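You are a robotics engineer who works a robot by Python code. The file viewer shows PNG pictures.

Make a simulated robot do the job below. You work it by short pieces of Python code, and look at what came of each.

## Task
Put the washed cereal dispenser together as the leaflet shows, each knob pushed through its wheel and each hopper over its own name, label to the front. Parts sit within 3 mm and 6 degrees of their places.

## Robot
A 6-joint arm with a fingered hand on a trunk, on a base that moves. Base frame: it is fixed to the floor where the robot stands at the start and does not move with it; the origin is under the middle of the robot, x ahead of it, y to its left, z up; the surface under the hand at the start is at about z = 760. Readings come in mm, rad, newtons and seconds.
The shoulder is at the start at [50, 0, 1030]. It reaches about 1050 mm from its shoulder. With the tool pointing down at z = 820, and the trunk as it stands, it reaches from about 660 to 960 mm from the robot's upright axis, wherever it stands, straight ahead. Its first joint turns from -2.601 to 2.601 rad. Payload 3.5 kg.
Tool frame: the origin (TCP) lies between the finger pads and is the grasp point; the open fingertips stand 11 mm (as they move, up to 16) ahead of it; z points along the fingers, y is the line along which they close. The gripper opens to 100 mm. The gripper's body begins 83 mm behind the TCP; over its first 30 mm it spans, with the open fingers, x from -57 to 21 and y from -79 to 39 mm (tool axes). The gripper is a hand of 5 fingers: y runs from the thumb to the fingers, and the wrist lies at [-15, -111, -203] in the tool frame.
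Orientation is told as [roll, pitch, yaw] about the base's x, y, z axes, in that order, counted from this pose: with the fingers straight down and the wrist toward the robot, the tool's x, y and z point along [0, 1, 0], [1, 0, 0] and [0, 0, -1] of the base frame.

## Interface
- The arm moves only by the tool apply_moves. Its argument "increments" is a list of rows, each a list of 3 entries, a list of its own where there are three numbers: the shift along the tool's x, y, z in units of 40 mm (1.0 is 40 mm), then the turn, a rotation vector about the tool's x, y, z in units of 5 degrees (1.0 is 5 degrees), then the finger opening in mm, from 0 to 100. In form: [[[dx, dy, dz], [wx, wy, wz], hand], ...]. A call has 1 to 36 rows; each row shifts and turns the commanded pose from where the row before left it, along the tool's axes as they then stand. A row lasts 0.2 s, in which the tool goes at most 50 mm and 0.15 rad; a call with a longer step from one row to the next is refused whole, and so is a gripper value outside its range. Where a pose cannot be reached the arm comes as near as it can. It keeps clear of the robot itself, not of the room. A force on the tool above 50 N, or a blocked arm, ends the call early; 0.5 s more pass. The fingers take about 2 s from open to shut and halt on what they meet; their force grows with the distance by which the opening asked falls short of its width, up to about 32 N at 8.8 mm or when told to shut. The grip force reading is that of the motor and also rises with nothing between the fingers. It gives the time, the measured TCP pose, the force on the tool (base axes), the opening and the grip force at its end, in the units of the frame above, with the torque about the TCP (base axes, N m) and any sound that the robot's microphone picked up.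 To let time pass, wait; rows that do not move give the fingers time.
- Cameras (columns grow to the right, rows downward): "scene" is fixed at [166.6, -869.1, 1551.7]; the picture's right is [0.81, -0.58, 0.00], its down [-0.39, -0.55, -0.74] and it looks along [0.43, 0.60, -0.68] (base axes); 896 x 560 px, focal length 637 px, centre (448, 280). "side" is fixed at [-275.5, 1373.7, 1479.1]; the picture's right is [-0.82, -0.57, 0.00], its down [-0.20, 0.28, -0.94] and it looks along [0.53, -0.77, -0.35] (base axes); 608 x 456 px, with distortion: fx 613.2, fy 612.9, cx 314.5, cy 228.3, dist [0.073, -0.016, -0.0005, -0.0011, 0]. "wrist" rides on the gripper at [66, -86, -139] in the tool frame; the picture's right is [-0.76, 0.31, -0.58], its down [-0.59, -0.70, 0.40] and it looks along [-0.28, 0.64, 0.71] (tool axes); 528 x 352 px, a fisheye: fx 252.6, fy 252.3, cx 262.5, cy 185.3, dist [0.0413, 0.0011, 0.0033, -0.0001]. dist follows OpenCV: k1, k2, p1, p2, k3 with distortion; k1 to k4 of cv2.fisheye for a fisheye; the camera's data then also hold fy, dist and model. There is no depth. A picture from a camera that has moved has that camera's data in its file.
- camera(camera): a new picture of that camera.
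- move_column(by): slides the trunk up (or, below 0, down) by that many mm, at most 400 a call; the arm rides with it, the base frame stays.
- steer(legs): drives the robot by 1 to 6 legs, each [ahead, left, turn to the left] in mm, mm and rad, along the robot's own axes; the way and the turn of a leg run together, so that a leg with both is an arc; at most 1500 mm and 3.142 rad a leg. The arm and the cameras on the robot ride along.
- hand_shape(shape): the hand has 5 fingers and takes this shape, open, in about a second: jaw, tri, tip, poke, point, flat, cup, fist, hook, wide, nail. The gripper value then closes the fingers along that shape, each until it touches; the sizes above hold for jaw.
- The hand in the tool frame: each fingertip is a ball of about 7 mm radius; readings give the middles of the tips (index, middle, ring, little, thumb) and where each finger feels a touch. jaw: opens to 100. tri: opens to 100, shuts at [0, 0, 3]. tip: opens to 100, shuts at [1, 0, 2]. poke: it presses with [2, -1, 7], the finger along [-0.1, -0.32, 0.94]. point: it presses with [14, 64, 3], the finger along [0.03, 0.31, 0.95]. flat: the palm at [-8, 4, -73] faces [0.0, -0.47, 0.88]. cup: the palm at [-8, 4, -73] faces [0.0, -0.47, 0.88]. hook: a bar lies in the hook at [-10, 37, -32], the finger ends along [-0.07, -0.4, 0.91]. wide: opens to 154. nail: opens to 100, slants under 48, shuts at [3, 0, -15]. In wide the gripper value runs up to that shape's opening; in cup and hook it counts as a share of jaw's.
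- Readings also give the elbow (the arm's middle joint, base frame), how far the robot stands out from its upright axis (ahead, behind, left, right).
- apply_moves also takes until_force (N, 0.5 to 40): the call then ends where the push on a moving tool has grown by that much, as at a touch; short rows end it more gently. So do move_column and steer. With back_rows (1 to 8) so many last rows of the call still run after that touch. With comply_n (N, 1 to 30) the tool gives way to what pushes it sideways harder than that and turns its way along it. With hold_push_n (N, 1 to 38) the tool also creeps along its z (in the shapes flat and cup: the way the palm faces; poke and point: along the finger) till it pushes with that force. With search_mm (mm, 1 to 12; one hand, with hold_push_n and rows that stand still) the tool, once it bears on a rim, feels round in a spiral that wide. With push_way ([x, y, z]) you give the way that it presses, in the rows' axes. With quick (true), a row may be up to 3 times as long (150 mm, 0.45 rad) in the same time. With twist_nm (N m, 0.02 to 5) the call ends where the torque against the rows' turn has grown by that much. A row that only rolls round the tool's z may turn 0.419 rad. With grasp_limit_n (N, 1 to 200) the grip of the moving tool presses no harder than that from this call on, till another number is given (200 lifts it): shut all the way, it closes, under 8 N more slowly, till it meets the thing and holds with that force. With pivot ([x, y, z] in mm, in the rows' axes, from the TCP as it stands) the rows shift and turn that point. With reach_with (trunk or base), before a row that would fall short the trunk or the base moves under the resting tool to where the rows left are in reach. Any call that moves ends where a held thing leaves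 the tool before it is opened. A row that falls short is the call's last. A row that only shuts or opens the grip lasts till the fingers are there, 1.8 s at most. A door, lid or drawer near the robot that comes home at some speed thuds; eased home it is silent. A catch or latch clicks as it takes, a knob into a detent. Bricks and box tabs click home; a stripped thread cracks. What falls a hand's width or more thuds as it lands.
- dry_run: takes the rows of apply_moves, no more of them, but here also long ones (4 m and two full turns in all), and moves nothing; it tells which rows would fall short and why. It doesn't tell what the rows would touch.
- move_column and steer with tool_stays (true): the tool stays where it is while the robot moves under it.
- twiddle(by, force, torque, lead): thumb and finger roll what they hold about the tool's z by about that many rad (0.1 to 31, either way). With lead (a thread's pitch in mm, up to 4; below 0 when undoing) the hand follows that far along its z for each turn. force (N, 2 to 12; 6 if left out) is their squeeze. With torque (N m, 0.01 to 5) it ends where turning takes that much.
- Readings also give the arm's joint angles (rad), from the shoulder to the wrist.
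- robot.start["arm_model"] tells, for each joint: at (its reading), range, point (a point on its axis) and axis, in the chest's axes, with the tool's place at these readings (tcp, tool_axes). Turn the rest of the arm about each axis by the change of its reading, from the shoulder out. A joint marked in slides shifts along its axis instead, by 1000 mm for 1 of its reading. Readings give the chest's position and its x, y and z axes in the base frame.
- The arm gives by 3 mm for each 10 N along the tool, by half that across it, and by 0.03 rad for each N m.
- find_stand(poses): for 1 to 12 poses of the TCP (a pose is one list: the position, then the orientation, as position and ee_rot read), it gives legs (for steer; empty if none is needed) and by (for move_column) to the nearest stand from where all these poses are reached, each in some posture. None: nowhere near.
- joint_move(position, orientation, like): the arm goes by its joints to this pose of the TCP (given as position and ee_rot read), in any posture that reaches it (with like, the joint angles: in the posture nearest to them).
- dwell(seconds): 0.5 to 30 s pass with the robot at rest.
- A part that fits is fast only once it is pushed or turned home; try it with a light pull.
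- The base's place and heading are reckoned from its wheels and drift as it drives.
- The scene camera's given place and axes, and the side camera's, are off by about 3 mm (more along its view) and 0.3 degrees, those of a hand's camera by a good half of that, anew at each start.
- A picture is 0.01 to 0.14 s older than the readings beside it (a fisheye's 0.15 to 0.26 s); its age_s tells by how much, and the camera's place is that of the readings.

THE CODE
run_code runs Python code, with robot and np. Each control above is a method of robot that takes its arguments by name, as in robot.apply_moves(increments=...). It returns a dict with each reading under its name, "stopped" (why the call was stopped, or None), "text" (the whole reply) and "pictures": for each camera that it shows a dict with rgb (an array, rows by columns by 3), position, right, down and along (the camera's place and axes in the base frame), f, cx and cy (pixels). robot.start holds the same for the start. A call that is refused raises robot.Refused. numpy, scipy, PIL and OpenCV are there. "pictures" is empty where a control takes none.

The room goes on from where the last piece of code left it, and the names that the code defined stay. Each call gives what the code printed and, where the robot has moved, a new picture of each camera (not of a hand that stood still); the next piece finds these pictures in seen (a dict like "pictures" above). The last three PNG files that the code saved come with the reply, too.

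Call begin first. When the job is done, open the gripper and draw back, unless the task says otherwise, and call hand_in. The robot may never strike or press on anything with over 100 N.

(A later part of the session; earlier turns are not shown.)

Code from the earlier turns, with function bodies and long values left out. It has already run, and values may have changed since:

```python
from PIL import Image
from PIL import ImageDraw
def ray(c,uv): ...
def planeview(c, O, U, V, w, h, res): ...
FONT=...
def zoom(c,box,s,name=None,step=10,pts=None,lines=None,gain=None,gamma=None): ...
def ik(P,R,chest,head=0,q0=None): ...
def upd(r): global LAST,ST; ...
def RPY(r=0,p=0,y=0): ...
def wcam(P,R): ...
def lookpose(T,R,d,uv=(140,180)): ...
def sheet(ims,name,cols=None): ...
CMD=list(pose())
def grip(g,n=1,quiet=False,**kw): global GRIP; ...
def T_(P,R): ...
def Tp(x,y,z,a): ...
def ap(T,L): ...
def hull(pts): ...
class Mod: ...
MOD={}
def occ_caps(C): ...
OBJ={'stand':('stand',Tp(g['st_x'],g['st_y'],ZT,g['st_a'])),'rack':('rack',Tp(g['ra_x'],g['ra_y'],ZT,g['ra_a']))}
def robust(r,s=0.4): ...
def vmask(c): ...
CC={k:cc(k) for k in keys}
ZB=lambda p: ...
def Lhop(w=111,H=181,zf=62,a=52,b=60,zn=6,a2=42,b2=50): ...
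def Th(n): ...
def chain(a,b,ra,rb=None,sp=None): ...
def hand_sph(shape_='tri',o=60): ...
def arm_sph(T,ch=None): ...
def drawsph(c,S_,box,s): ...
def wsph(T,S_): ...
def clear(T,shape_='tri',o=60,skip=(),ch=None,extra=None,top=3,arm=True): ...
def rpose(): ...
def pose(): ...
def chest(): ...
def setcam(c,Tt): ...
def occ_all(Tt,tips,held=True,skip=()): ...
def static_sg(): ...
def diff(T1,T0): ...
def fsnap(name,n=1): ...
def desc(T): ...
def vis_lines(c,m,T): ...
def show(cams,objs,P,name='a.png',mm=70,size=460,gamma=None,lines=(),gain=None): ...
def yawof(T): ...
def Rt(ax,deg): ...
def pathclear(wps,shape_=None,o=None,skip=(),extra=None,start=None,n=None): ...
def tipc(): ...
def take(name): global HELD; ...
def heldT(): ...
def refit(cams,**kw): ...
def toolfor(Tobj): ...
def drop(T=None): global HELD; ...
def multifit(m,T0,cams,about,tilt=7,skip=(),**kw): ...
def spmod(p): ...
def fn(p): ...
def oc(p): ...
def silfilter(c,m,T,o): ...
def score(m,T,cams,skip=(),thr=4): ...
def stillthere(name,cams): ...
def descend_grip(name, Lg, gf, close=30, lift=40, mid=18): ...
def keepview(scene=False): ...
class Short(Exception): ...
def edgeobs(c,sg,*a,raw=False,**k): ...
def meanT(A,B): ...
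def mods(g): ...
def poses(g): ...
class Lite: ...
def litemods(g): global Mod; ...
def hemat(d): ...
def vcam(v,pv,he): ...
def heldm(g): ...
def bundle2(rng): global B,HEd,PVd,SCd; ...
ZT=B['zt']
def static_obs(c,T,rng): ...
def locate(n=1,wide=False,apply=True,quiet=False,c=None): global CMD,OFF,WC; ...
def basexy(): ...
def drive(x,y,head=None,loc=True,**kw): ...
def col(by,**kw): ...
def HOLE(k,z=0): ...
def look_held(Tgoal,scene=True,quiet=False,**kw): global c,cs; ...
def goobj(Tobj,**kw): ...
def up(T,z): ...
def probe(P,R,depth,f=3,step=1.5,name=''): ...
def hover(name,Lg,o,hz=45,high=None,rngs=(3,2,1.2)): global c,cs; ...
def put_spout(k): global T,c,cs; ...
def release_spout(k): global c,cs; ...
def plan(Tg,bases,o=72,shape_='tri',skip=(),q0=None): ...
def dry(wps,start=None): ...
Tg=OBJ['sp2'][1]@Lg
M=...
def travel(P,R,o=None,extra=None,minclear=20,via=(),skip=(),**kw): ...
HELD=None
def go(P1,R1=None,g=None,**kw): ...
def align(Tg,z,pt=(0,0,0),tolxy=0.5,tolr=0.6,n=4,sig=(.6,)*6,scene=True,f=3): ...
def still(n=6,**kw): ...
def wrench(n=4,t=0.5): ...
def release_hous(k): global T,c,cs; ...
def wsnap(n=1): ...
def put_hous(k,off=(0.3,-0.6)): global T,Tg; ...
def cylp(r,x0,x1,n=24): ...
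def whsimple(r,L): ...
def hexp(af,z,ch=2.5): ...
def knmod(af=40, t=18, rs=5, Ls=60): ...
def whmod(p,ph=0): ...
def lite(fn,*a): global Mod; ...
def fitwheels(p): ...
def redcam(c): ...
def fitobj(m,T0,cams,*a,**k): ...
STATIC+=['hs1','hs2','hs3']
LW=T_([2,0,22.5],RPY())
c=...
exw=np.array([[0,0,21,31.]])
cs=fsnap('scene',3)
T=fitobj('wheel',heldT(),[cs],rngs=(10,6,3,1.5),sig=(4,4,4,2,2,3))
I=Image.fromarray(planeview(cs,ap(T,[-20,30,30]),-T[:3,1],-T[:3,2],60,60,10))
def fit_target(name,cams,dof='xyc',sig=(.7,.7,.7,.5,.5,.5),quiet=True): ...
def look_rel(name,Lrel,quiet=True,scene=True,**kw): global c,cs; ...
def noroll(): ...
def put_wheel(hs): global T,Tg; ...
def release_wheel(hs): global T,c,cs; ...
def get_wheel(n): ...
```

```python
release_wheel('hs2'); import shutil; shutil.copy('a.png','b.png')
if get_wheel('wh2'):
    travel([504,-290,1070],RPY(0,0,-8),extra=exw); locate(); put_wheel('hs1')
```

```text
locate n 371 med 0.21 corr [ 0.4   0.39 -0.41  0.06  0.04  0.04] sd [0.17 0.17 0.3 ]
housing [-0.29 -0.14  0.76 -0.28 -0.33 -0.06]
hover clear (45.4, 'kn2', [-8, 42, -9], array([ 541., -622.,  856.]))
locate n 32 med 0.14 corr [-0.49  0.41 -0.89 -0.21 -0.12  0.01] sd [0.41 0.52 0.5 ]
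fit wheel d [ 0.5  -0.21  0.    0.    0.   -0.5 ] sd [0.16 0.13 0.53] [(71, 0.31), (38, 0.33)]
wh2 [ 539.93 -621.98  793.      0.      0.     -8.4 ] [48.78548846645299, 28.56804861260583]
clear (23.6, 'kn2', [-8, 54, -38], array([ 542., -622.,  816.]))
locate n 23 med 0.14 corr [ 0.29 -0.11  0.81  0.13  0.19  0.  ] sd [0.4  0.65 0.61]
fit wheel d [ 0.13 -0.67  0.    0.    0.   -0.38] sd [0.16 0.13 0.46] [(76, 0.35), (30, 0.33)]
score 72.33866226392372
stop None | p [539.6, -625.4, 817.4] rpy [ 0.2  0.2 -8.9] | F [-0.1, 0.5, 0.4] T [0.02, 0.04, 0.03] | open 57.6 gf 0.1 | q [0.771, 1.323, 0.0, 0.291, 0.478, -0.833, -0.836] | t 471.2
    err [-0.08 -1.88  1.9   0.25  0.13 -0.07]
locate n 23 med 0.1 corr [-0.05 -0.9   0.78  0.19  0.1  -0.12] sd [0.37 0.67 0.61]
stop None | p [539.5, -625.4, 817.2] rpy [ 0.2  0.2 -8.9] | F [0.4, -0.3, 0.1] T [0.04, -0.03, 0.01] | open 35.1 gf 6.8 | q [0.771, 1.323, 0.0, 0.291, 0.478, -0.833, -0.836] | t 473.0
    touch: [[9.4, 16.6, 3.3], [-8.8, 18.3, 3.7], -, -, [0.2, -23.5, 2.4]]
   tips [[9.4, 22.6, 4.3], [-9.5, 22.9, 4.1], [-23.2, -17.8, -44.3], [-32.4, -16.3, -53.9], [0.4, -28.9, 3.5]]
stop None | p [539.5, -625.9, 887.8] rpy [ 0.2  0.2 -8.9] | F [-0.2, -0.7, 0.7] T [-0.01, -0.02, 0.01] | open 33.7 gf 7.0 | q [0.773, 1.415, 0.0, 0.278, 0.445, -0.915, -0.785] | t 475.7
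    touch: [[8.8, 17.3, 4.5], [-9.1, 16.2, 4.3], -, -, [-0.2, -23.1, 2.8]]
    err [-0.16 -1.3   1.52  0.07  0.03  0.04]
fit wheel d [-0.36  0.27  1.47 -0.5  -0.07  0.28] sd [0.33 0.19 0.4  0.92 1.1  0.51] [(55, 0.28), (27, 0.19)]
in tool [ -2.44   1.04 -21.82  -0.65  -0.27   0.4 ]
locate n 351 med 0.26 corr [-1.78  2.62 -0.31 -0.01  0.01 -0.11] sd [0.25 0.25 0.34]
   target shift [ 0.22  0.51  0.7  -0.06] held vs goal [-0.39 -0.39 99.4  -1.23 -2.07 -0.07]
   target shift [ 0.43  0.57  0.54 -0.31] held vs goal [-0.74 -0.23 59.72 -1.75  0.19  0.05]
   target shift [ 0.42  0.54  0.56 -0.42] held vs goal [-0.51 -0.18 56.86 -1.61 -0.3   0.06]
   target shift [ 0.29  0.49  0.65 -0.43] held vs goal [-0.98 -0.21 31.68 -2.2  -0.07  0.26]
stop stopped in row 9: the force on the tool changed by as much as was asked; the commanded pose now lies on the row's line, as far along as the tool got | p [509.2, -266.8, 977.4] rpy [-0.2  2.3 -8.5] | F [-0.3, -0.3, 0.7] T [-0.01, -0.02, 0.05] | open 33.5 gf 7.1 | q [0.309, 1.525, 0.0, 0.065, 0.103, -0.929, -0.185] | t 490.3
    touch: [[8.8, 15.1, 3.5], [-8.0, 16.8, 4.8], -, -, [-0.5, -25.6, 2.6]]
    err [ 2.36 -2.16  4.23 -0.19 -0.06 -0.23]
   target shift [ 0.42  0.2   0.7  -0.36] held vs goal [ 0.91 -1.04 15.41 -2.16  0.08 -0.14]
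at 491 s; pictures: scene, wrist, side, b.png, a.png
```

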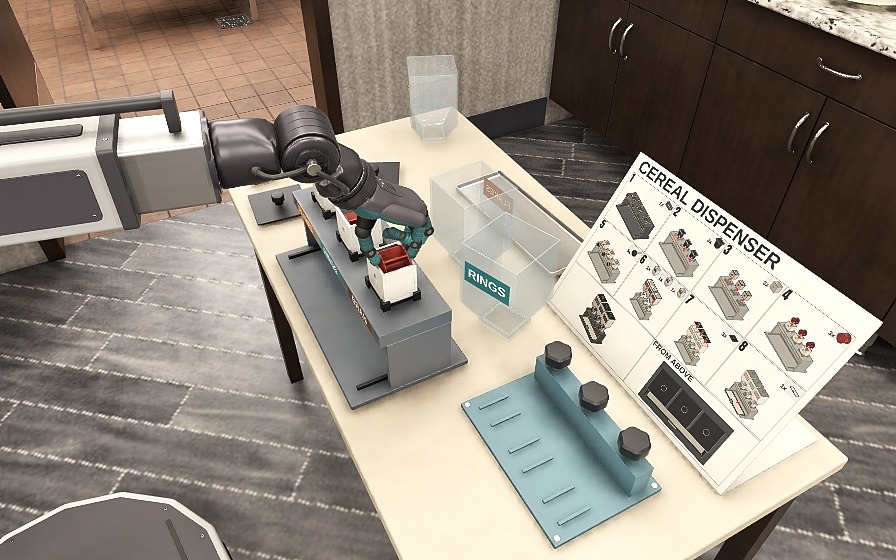

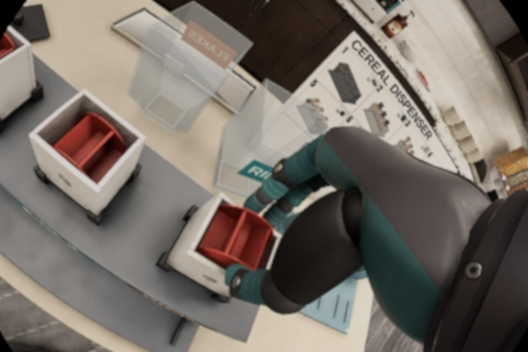

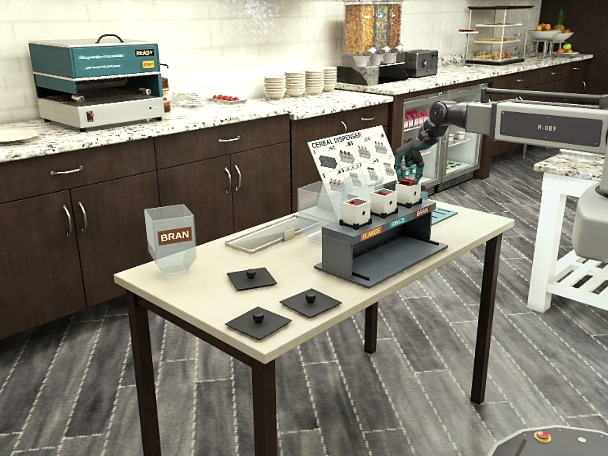

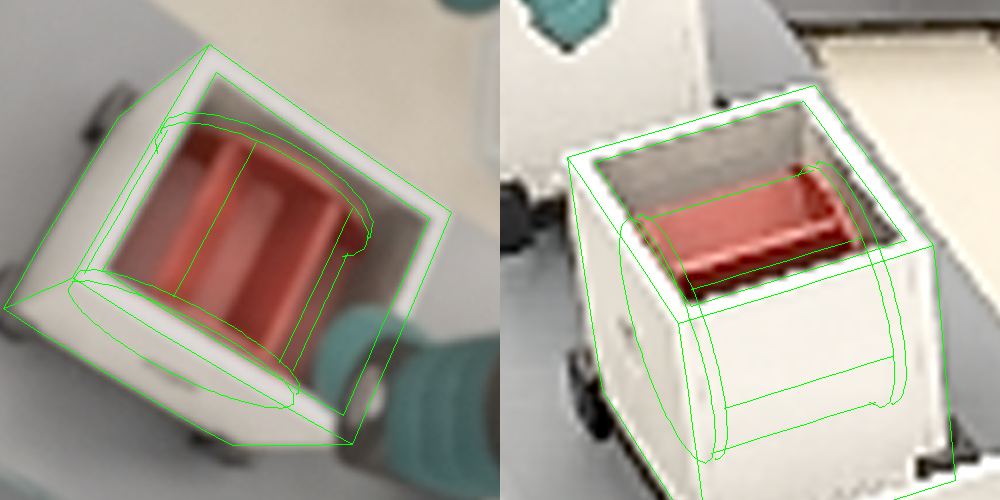

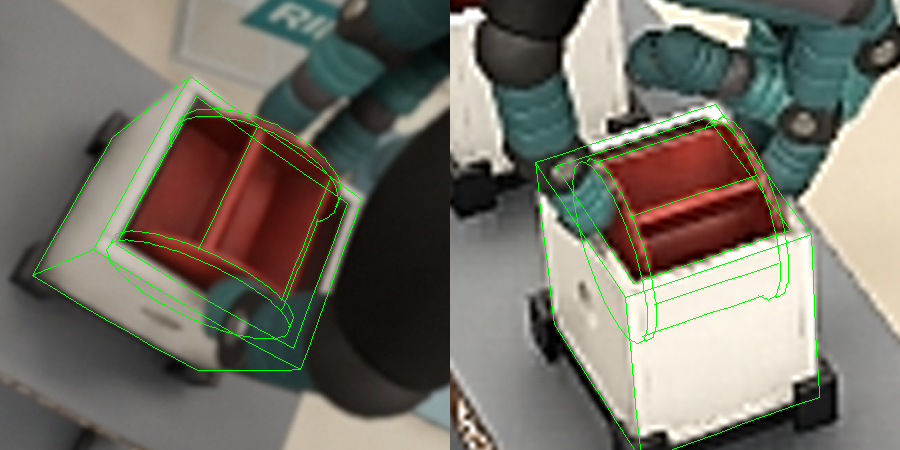

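```python
release_wheel('hs1')
HSK={1:'hs3',0:'hs2',-1:'hs1'}; WHK={1:'wh0',0:'wh1',-1:'wh2'}
go(np.r_[CMD[0][:2],1060],quiet=True)
TV={}
for k in(-1,0,1):
    R=RPY(0,30,-8); P=lookpose(ap(HOLE(k),[0,0,62]),R,205,uv=(165,215)); 
    print(P,wcam(P,R)['position']-HOLE(k)[:3,3])
    travel(P,R,o=58,minclear=15); TV[k]=locate(n=2)
ims=[]
for k in(1,0,-1):
    Th_=OBJ[HSK[k]][1]; ims.append(Image.fromarray(planeview(TV[k],ap(Th_,[35,35,54]),-Th_[:3,1],-Th_[:3,0],70,70,6)))
sheet(ims,'b.png')
```

```text
locate n 347 med 0.27 corr [-0.53  2.42 -0.68  0.04 -0.01 -0.09] sd [0.19 0.19 0.28]
housing [ 0.2   0.15  0.73 -0.25 -0.31 -0.21]
[ 524.86 -319.98 1002.8 ] [ 24.99   5.8  265.39]
locate n 380 med 0.33 corr [-1.06 -0.84  1.08  0.02  0.02 -0.24] sd [0.18 0.17 0.32]
[ 542.19 -196.18 1002.8 ] [ 24.99   5.8  265.39]
locate n 387 med 0.19 corr [0.48 0.29 0.88 0.04 0.11 0.04] sd [0.15 0.16 0.32]
[ 559.53  -72.39 1002.8 ] [ 24.99   5.8  265.39]
locate n 333 med 0.21 corr [-2.54  0.91  0.51  0.1   0.06  0.04] sd [0.15 0.16 0.37]
at 502 s; pictures: scene, wrist, side, a.png, b.png
```

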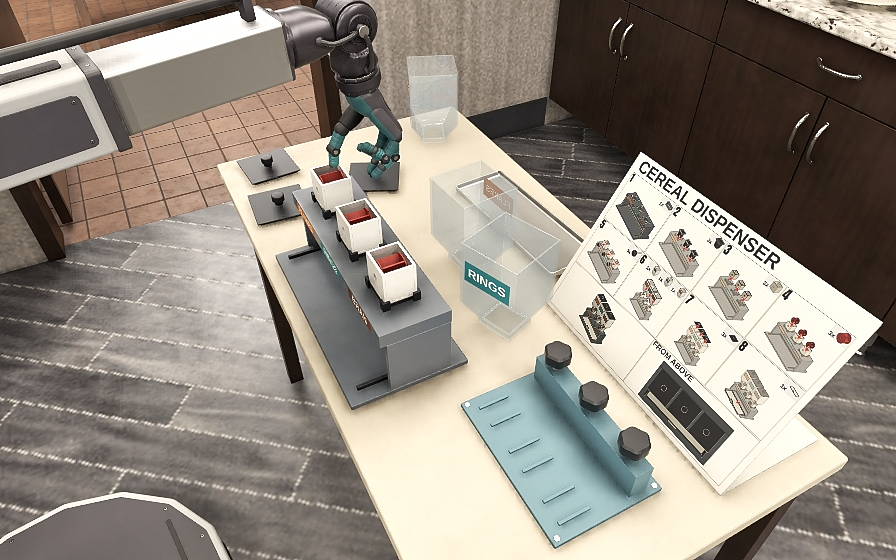

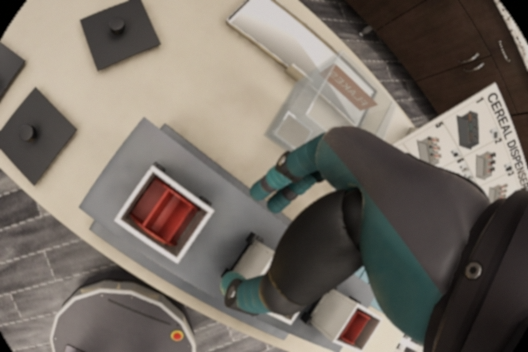

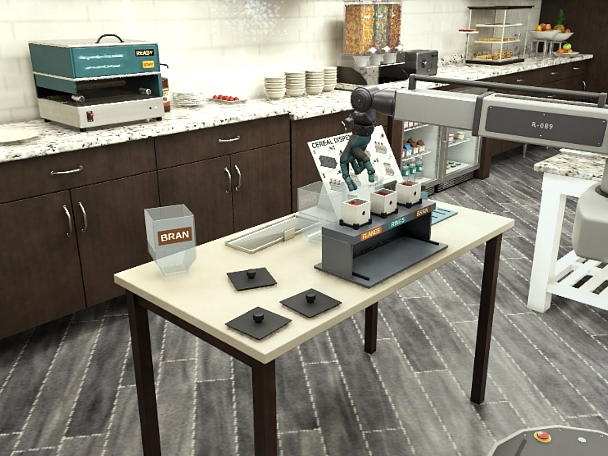

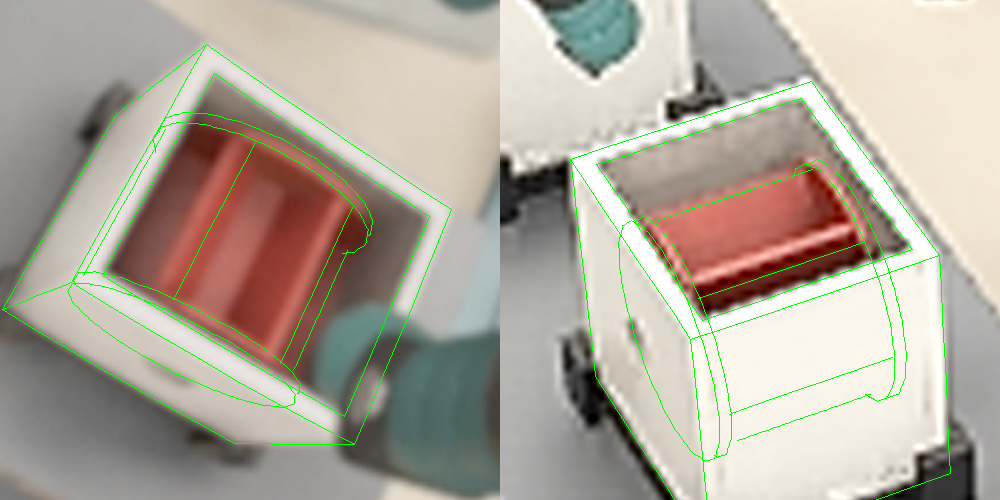

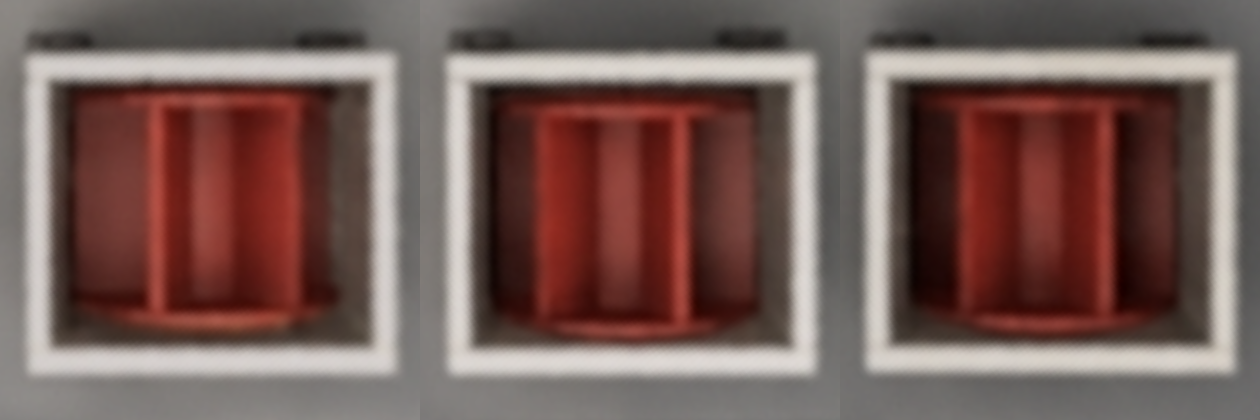

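```python
PH={1:38.5,0:20.6,-1:23.4}
for k in(1,0,-1):
    n=HSK[k]; T=fitobj('hous',OBJ[n][1],[TV[k],fsnap('scene')] ,'xyc',rngs=(1.5,1.2),skip=[n,WHK[k]],Tt=TV[k]['T']); OBJ[n]=('hous',T); OBJ[WHK[k]]=('wheel',T@T_([0,0,31],Rt('x',PH[k]-32))); print(k,desc(np.linalg.inv(HOLE(k,8))@T))
for i in range(3):
    best=[]
    for a in(0,15,30,45):
        T=fitobj('knob',Tp(*OBJ[f'kn{i}'][1][:3,3],a),[CC[k] for k in('sc0','w6','w8','rk1')],'xyzc',rngs=(2,1.5,1.2),skip=['rack',f'kn{i}'],Tt=Tp(0,0,3000,0),quiet=True,sig=(5,5,5,1,1,15)); best.append((sum(score(0,0,0)),T))
    best.sort(key=lambda b:-b[0]); OBJ[f'kn{i}']=('knob',best[0][1]); print([(round(b[0]),round(yawof(b[1])%60,1)) for b in best],desc(best[0][1]))
Rst=OBJ['stand'][1][:3,:3]
RA=Rst@np.array([[0,0,1],[0,-1,0],[1,0,0]]).T; RB=Rst@np.array([[0,0,-1],[0,1,0],[1,0,0]]).T
for nm,Rr,q0 in(('A',RA,[0,1.2,0,.1,2,-1,-1,]),('A2',RA,[0,1.2,0,.1,-1,1,0]),('B',RB,[0,1.2,0,.1,-2,-1,1]),('B2',RB,[0,1.2,0,.1,1,1,0])):
  for b in[(-300,-100,0,1209),(-330,0,0,1100),(-200,-400,0,1209)]:
    print(nm,b)
    for k,d in((1,-40),(-1,-125)):
        P=ap(HOLE(k,39),[d,0,0]); ch=(np.array([b[0],b[1],b[3]]),0); print('   ',ik(P,Rr,*ch,q0=q0),clear(T_(P,Rr),'tri',36,ch=ch,top=2))
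```

```text
fit hous d [-0.1   0.09  0.    0.    0.    0.1 ] sd [0.08 0.1  0.22] [(115, 0.15), (82, 0.33)]
1 [-0.11 -0.42  0.    0.    0.    0.1 ]
fit hous d [-0.2   0.1   0.    0.    0.    0.07] sd [0.08 0.1  0.21] [(129, 0.14), (90, 0.38)]
0 [ 0.19 -0.23  0.    0.    0.    0.07]
fit hous d [ 0.22  0.26  0.    0.    0.   -0.14] sd [0.08 0.1  0.21] [(119, 0.19), (102, 0.24)]
-1 [ 0.58 -0.41  0.    0.    0.   -0.14]
[(89, 26.0), (88, 32.8), (86, 21.4), (77, 7.0)] [ 658.97 -464.88  852.77    0.      0.     26.  ]
[(87, 24.2), (84, 22.0), (77, 37.4), (74, 6.5)] [ 646.34 -549.47  854.1     0.      0.     24.17]
[(82, 20.5), (80, 23.0), (65, 7.3), (59, 36.6)] [ 634.94 -634.29  853.77    0.      0.     20.52]
A (-300, -100, 0, 1209)
    (array([-0.39,  1.13,  0.  ,  0.19,  4.54, -1.21, -2.67]), False) [(2.9, 'hs3', [8, 26, 4]), (5.5, 'stand', [-8, 26, 4])]
    (array([ 0.01,  1.  ,  0.  ,  0.05,  4.21, -0.92, -2.4 ]), False) [(65.8, 'stand', [-8, 26, 4]), (88.5, 'hs1', [8, 26, 4])]
A (-330, 0, 0, 1100)
    (array([-0.22,  1.29,  0.  ,  0.15,  1.4 ,  1.03,  0.33]), True) [(2.9, 'hs3', [8, 26, 4]), (5.5, 'stand', [-8, 26, 4])]
    (array([ 0.22,  1.23,  0.  ,  0.04,  4.22, -0.65, -2.55]), False) [(65.8, 'stand', [-8, 26, 4]), (88.5, 'hs1', [8, 26, 4])]
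A (-200, -400, 0, 1209)
    (array([-0.85,  1.19,  0.  ,  0.28,  4.74, -1.63, -2.76]), False) [(2.9, 'hs3', [8, 26, 4]), (5.5, 'stand', [-8, 26, 4])]
    (array([-0.71,  1.01,  0.  ,  0.06,  4.67, -1.51, -2.58]), False) [(65.8, 'stand', [-8, 26, 4]), (88.5, 'hs1', [8, 26, 4])]
A2 (-300, -100, 0, 1209)
    (array([-0.39,  1.13,  0.  ,  0.19,  1.39,  1.21,  0.47]), True) [(2.9, 'hs3', [8, 26, 4]), (5.5, 'stand', [-8, 26, 4])]
    (array([0.01, 1.  , 0.  , 0.05, 1.07, 0.92, 0.74]), True) [(65.8, 'stand', [-8, 26, 4]), (88.5, 'hs1', [8, 26, 4])]
A2 (-330, 0, 0, 1100)
    (array([-0.22,  1.29,  0.  ,  0.15,  1.4 ,  1.03,  0.33]), True) [(2.9, 'hs3', [8, 26, 4]), (5.5, 'stand', [-8, 26, 4])]
    (array([0.22, 1.23, 0.  , 0.04, 1.08, 0.65, 0.59]), True) [(65.8, 'stand', [-8, 26, 4]), (88.5, 'hs1', [8, 26, 4])]
A2 (-200, -400, 0, 1209)
    (array([-0.85,  1.19,  0.  ,  0.28,  1.6 ,  1.63,  0.38]), True) [(2.9, 'hs3', [8, 26, 4]), (5.5, 'stand', [-8, 26, 4])]
    (array([-0.71,  1.01,  0.  ,  0.06,  1.53,  1.51,  0.56]), True) [(65.8, 'stand', [-8, 26, 4]), (88.5, 'hs1', [8, 26, 4])]
B (-300, -100, 0, 1209)
    (array([-0.02,  1.13,  0.  ,  0.11, -4.03, -0.65,  2.35]), False) [(2.8, 'hs3', [8, 26, 4]), (5.5, 'stand', [8, 26, 4])]
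    (array([ 0.5 ,  1.08,  0.  ,  0.05, -4.42, -1.08,  2.57]), False) [(65.8, 'stand', [8, 26, 4]), (88.6, 'hs1', [8, 26, 4])]
B (-330, 0, 0, 1100)
    (array([ 0.16,  1.32,  0.  ,  0.11, -1.27,  0.7 , -0.39]), True) [(2.8, 'hs3', [8, 26, 4]), (5.5, 'stand', [8, 26, 4])]
    (array([ 0.63,  1.31,  0.  ,  0.09, -1.45,  1.15, -0.28]), True) [(65.8, 'stand', [8, 26, 4]), (88.6, 'hs1', [8, 26, 4])]
B (-200, -400, 0, 1209)
    (array([-0.62,  1.13,  0.  ,  0.11, -2.88, -0.46,  1.33]), False) [(2.8, 'hs3', [8, 26, 4]), (5.5, 'stand', [8, 26, 4])]
    (array([-0.24,  0.9 ,  0.  , -0.07, -3.56, -0.71,  1.9 ]), False) [(65.8, 'stand', [8, 26, 4]), (88.6, 'hs1', [8, 26, 4])]
B2 (-300, -100, 0, 1209)
    (array([-0.02,  1.13,  0.  ,  0.11, -0.89,  0.65, -0.8 ]), True) [(2.8, 'hs3', [8, 26, 4]), (5.5, 'stand', [8, 26, 4])]
    (array([ 0.5 ,  1.08,  0.  ,  0.05, -1.28,  1.08, -0.57]), True) [(65.8, 'stand', [8, 26, 4]), (88.6, 'hs1', [8, 26, 4])]
B2 (-330, 0, 0, 1100)
    (array([ 0.16,  1.32,  0.  ,  0.11, -1.27,  0.7 , -0.39]), True) [(2.8, 'hs3', [8, 26, 4]), (5.5, 'stand', [8, 26, 4])]
    (array([ 0.63,  1.31,  0.  ,  0.09, -1.45,  1.15, -0.28]), True) [(65.8, 'stand', [8, 26, 4]), (88.6, 'hs1', [8, 26, 4])]
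B2 (-200, -400, 0, 1209)
    (array([-0.62,  1.13,  0.  ,  0.11,  0.27,  0.46, -1.81]), True) [(2.8, 'hs3', [8, 26, 4]), (5.5, 'stand', [8, 26, 4])]
    (array([-0.24,  0.9 ,  0.  , -0.07, -0.42,  0.71, -1.24]), False) [(65.8, 'stand', [8, 26, 4]), (88.6, 'hs1', [8, 26, 4])]
at 502 s; pictures: none, as the robot has not moved
```

```python
travel([540,-100,1070],RPY(0,0,-8)); drive(-130,-200)
travel([620,-470,1040],RPY(0,0,10)); locate()
R=RPY(0,25,10); P=lookpose([650,-510,853],R,215,uv=(165,200)); print(P); travel(P,R,minclear=15); CC['kn_top']=locate(n=2)
Trk=OBJ['rack'][1]
I=planeview(CC['kn_top'],ap(Trk,[85,120,853.5-ZT]),-Trk[:3,1],-Trk[:3,0],240,70,6); Image.fromarray((255*(I/255)**.6).astype(np.uint8)).save('a.png')
I=planeview(CC['sc0'],ap(Trk,[85,120,853.5-ZT]),-Trk[:3,1],-Trk[:3,0],240,70,6); Image.fromarray((255*(I/255)**.6).astype(np.uint8)).save('b.png')
```

```text
stop None | p [572.8, -193.1, 1068.6] rpy [-0.1 -0.4 -7.7] | F [0.3, -0.3, 0.7] T [-0.02, -0.01, -0.01] | open 57.7 gf 0.1 | q [0.005, 1.686, 0.0, 0.065, -0.103, -1.04, 0.168] | t 505.5
   base [-128.24 -197.98    1.01]
locate n 332 med 0.18 corr [ 1.77  0.33 -0.31  0.1   0.12  0.04] sd [0.17 0.2  0.32]
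   OFF [ 2.03  1.73  0.    0.    0.   -0.  ] base [-128.37 -198.57    1.  ]
locate n 111 med 0.41 corr [-1.24 -0.78 -0.    0.11 -0.11 -0.07] sd [0.55 0.56 0.6 ]
[ 676.   -568.94  905.05]
Traceback (most recent call last):
  File "code87", line 4, in <module>
    R=RPY(0,25,10); P=lookpose([650,-510,853],R,215,uv=(165,200)); print(P); travel(P,R,minclear=15); CC['kn_top']=locate(n=2)
                                                                             ~~~~~~^^^^^^^^^^^^^^^^^
  File "code64", line 8, in travel
    kw.setdefault('tol',14); return go(P,R,g=o,quiet=True,via=via,**kw)
                                    ~~^^^^^^^^^^^^^^^^^^^^^^^^^^^^^^^^^
  File "code65", line 5, in go
    r=_go(P1,R1,g,**kw)
  File "code43", line 11, in go
    if not ok: raise Short(f'IK path not ok {q}')
               ^^^^^^^^^^^^^^^^^^^^^^^^^^^^^^^^^^
Short: IK path not ok [ 0.5   1.48  0.    0.36  0.13 -1.32 -0.68]
at 510 s; pictures: scene, wrist, side
```

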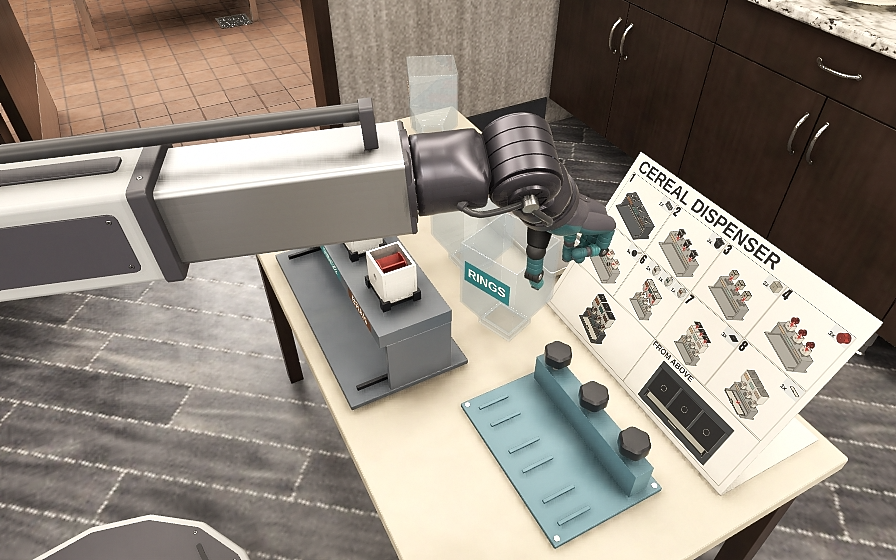

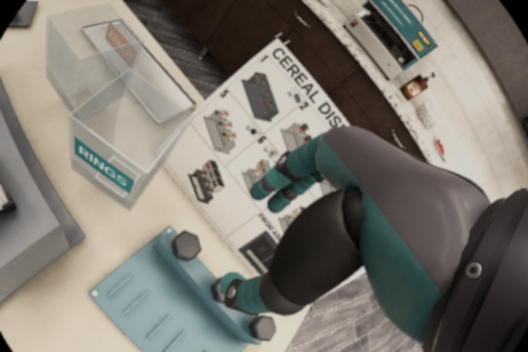

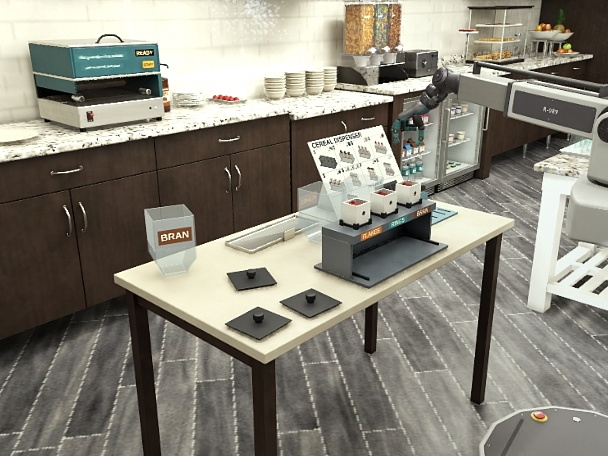

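```python
R=RPY(0,10,-10); P=np.array([660,-585,925.]); travel(P,R,minclear=15); CC['kn_top']=locate(n=2)
Trk=OBJ['rack'][1]; ims=[]
for k in('kn_top','sc0','w6'):
    I=planeview(CC[k],ap(Trk,[85,120,853.5-ZT]),-Trk[:3,1],-Trk[:3,0],240,65,5.5); ims.append(Image.fromarray((255*(I/255)**.6).astype(np.uint8)))
sheet(ims,'a.png',1)
```

```text
locate n 23 med 0.23 corr [ 1.76 -0.16 -1.2   0.05 -0.08 -0.04] sd [0.72 0.65 0.62]
at 512 s; pictures: scene, wrist, side, a.png
```

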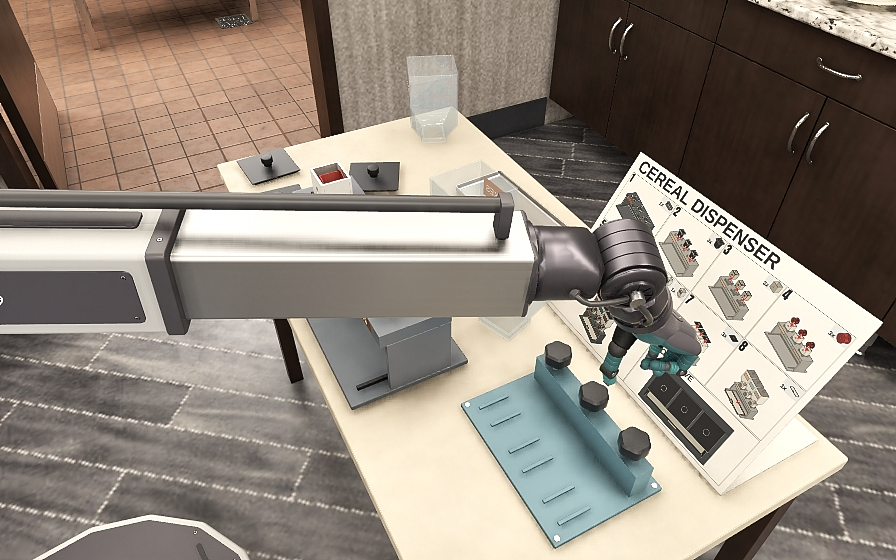

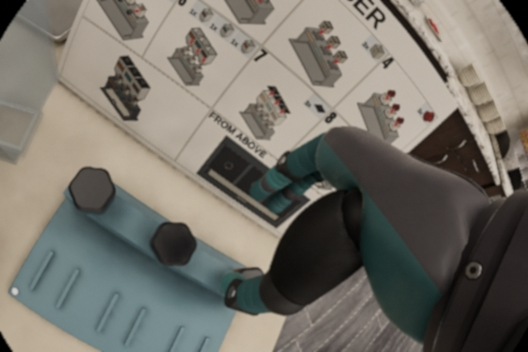

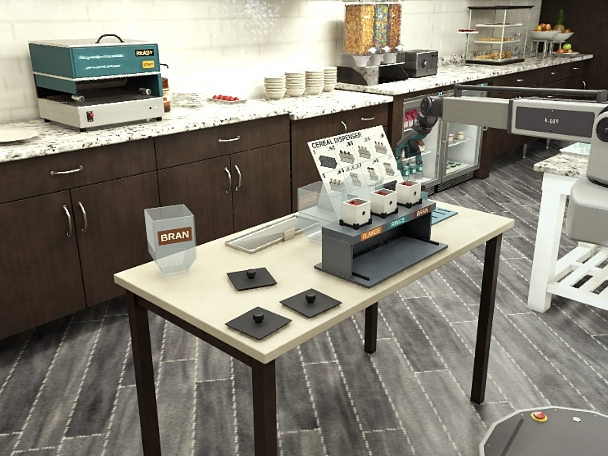

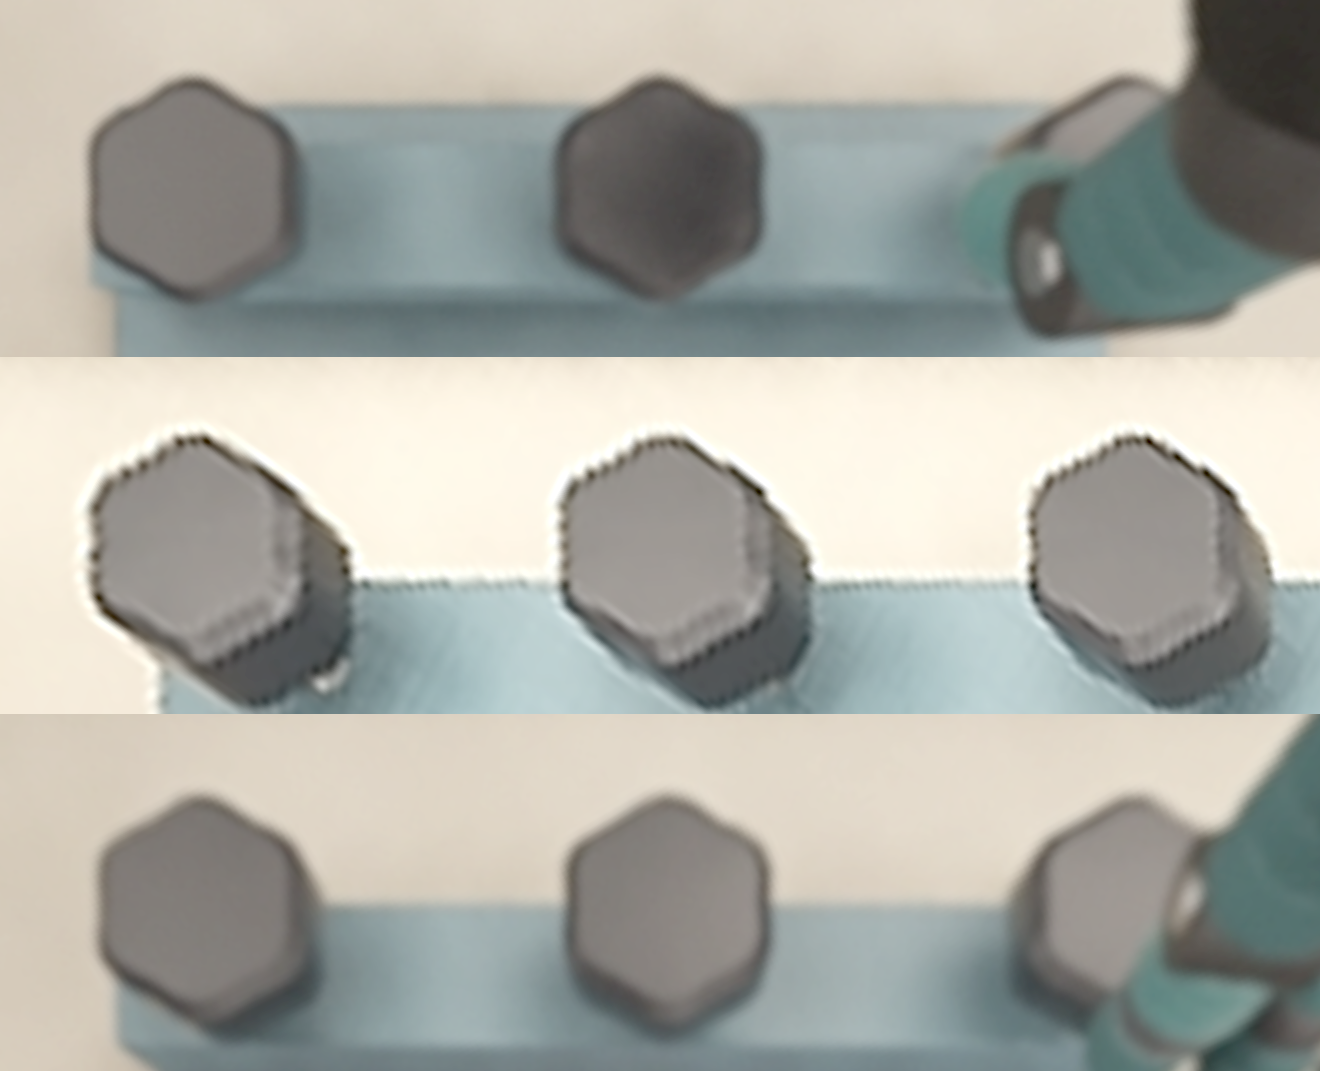

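```python
def knmod(af=37.5,t=18,rs=5.77,Ls=60):
    a,b,c_=hexp(af-5,0,3),hexp(af,-2.5,3),hexp(af,-t,3)
    ang=np.radians(30+60*np.arange(7)); hx=lambda r,z:np.c_[r*np.cos(ang),r*np.sin(ang),np.full(7,z)]
    s0,s1=hx(rs,-t),hx(rs,-t-Ls)
    m=Mod([a,b,c_,s1]+[np.array([b[i],c_[i]]) for i in range(12)]+[np.array([s0[i],s1[i]]) for i in range(6)],[np.r_[a,b,c_],np.r_[s0,s1]]); m.keep=np.zeros(len(m.sg),bool); return m
MOD['knob']=knmod(Ls=21)
for i in range(3): OBJ[f'kn{i}']=('knob',Trk@Tp(51,85*(1-i),853.5-ZT,30))
for i in range(3):
    T=fitobj('knob',OBJ[f'kn{i}'][1],[CC[k] for k in('sc0','w6','w8','rk1','kn_top')],'xyz',rngs=(2,1.5,1.2),skip=['rack',f'kn{i}'],Tt=Tp(0,0,3000,0)); OBJ[f'kn{i}']=('knob',T)
STATIC+=['kn0','kn1','kn2']
LK=T_([2.5,0,-5.3],RPY())
def stillthere(name,cams):
    m,T=OBJ[name]; T2=fitobj(m,T,cams,'xy' if m=='knob' else 'xyc',skip=[name]); s=sum(score(m,T2,cams)); return T2,s
def hover(name,Lg,o,hz=45,high=None,rngs=(3,2,1.2)):
    global c,cs
    m,T=OBJ[name]; Tg=T@Lg; Pg,R=Tg[:3,3],Tg[:3,:3]
    wps=([(np.r_[Pg[:2],high],R)] if high else [])+[(Pg+[0,0,hz],R)]
    w=pathclear(wps,o=o,skip=[name]); print('hover clear',w)
    if w[0]<6: raise Short('clearance')
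    if high: go(wps[0][0],R,g=o,quiet=True,tol=12); locate(quiet=True)
    go(Pg+[0,0,hz],R,g=o,step=18,quiet=True); c=locate(); cs=fsnap('scene')
    T2=fitobj(m,T,[c,cs],'xy' if m=='knob' else 'xyc',skip=[name],rngs=rngs); OBJ[name]=(m,T2); print(name,desc(T2),score(m,T2,None))
hover('kn0',LK,56,hz=35,high=925)
ok=descend_grip('kn0',LK,11,close=15,lift=8,mid=20)
if ok:
    r=go(CMD[0]+[0,0,75],step=6,until_force=5)
    c=locate(); cs=fsnap('scene'); show([c,cs],[],ap(heldT(),[0,0,-40]),mm=70,size=500,gamma=.7)
```

```text
fit knob d [ 0.69  0.25 -0.66  0.    0.    0.  ] sd [0.17 0.1  0.26] [(42, 0.51), (60, 0.37), (4, 0.39), (65, 0.22), (58, 0.39)]
fit knob d [ 0.18 -0.82  0.34  0.    0.    0.  ] sd [0.16 0.12 0.3 ] [(37, 0.64), (58, 0.31), (3, 0.44), (48, 0.29), (64, 0.4)]
fit knob d [-0.14 -0.95  1.17  0.    0.    0.  ] sd [0.2  0.17 0.35] [(48, 0.31), (39, 0.38), (20, 0.39), (37, 0.54), (22, 0.34)]
hover clear (58.1, 'rack', [8, 36, 4], array([ 661., -464.,  883.]))
locate n 86 med 0.32 corr [ 0.67  0.51  0.64 -0.14 -0.06  0.15] sd [0.38 0.26 0.48]
fit knob d [ 0.16 -0.06  0.    0.    0.    0.  ] sd [0.16 0.13] [(70, 0.3), (30, 0.55)]
kn0 [ 659.19 -464.71  852.84    0.      0.     22.08] [48.61610352136596, 18.43314905750676]
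clear (24.2, 'rack', [8, 35, 4], array([ 662., -464.,  848.]))
locate n 85 med 0.35 corr [ 0.19 -0.15 -0.18  0.08  0.27  0.15] sd [0.39 0.25 0.48]
fit knob d [-0.13 -0.18  0.    0.    0.    0.  ] sd [0.16 0.15] [(77, 0.47), (13, 0.58)]
score 53.48313962226756
stop None | p [660.3, -464.6, 849.3] rpy [ 0.1  0.2 21.6] | F [0.5, 0.2, 0.5] T [0.02, -0.01, -0.03] | open 56.4 gf 0.1 | q [0.48, 1.356, 0.0, 0.255, 0.569, -0.979, -1.072] | t 518.2
    err [ 0.75 -0.33  1.76  0.04  0.2  -0.39]
locate n 60 med 0.26 corr [-0.33 -0.27  0.9   0.06  0.19 -0.36] sd [0.36 0.23 0.56]
stop None | p [660.3, -464.6, 849.3] rpy [ 0.1  0.2 21.6] | F [-0.1, 0.5, 0.2] T [0.04, -0.02, -0.02] | open 32.6 gf 11.1 | q [0.48, 1.356, 0.0, 0.255, 0.571, -0.977, -1.072] | t 520.4
    touch: [[7.8, 15.9, 4.3], [-6.5, 14.8, 3.8], -, -, [2.6, -22.5, 2.5]]
   tips [[9.0, 20.9, 3.6], [-8.4, 19.4, 2.8], [-23.4, -19.1, -50.2], [-31.4, -18.3, -58.8], [-0.3, -27.5, 2.7]]
stop None | p [659.5, -465.6, 931.5] rpy [ 0.1  0.2 21.6] | F [0.9, -0.4, -0.4] T [0.01, 0.01, 0.0] | open 31.0 gf 11.0 | q [0.48, 1.468, 0.0, 0.243, 0.534, -1.073, -1.002] | t 524.7
    touch: [[7.9, 15.9, 3.8], [-6.8, 14.3, 2.3], -, -, [0.7, -22.5, 2.8]]
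    err [ 0.08 -1.08  0.06 -0.04  0.07 -0.02]
locate n 75 med 0.2 corr [ 0.92 -0.25 -1.06  0.    0.05 -0.01] sd [0.39 0.42 0.52]
at 525 s; pictures: scene, wrist, side, a.png
```

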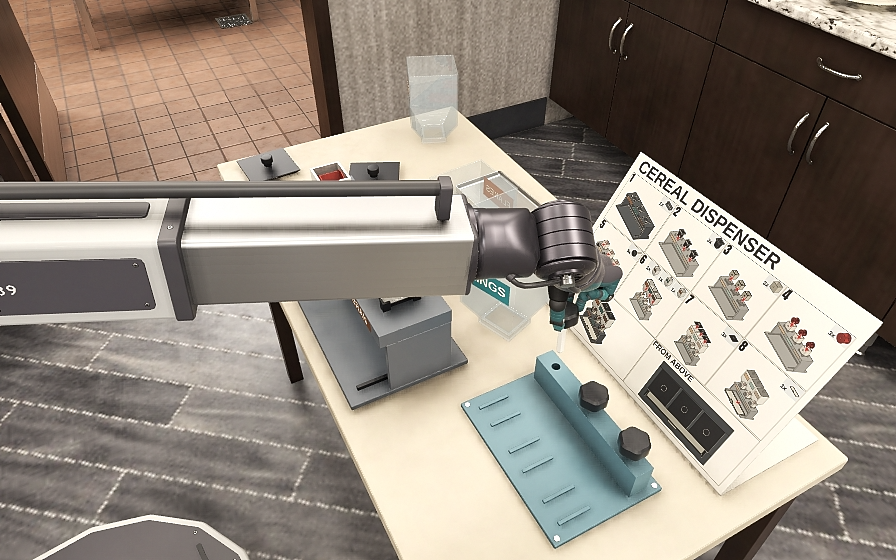

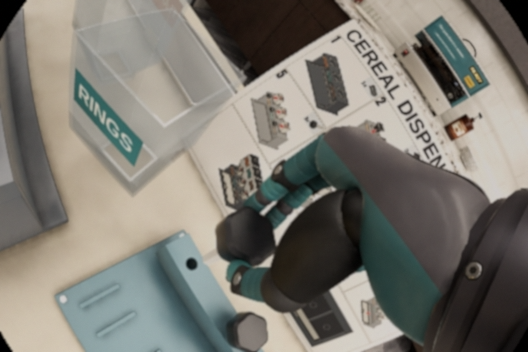

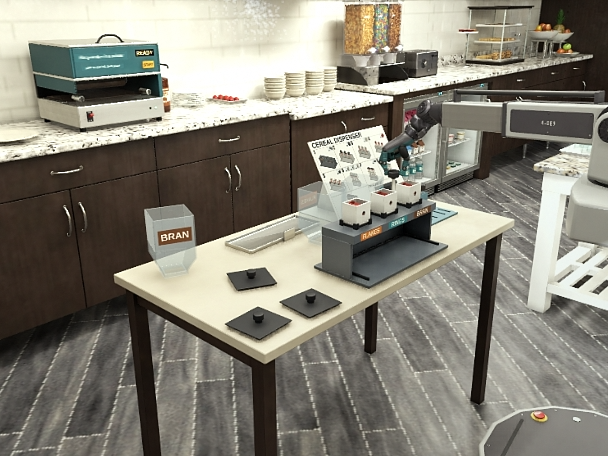

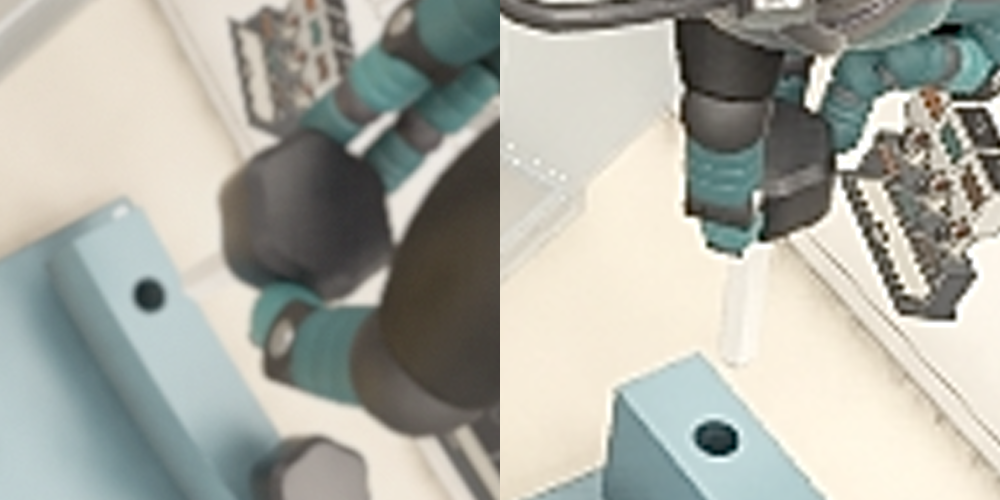

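```python
exk=np.r_[np.array([[0,0,4,23.]]),chain([0,0,10],[0,0,78],7)]
go(CMD[0]+[-15,0,70],quiet=True)
def showframe(uv,d):
    x=ray(CC['sc0'],uv); y=M[0]-x*(M[0]@x); y/=np.linalg.norm(y); return CC['sc0']['position']+x*d,np.array([x,y,np.cross(x,y)]).T
Pk,Rk=showframe((730,40),440); print(Pk,ik(Pk,Rk,*chest()))
travel([560,-520,1130],RPY(-10,0,-10),extra=exk); travel(Pk,Rk,extra=exk,rstep=.07); upd(robot.dwell(seconds=.5)); ck1=fsnap('scene',3); ck1['T']=T_(*CMD); cw1=setcam(wsnap(3),T_(*CMD))
I=planeview(ck1,ap(T_(*CMD),[0,-45,-20]),CMD[1][:,1],CMD[1][:,2],90,110,8); I=Image.fromarray(I); d=ImageDraw.Draw(I)
for z in range(-20,90,10): d.line([(0,(z+20)*8),(20,(z+20)*8)],fill=(255,0,255)); d.text((22,(z+20)*8-7),str(z),fill=(255,0,255),font=FONT)
sheet([I,zoom(cw1,(160,180,300,320),5,step=0,gamma=.7)],'a.png')
```

```text
[ 524.6  -665.64 1408.19] (array([ 0.52,  2.09,  0.  ,  0.28, -0.61, -1.47,  0.25]), True)
at 532 s; pictures: scene, wrist, side, a.png
```

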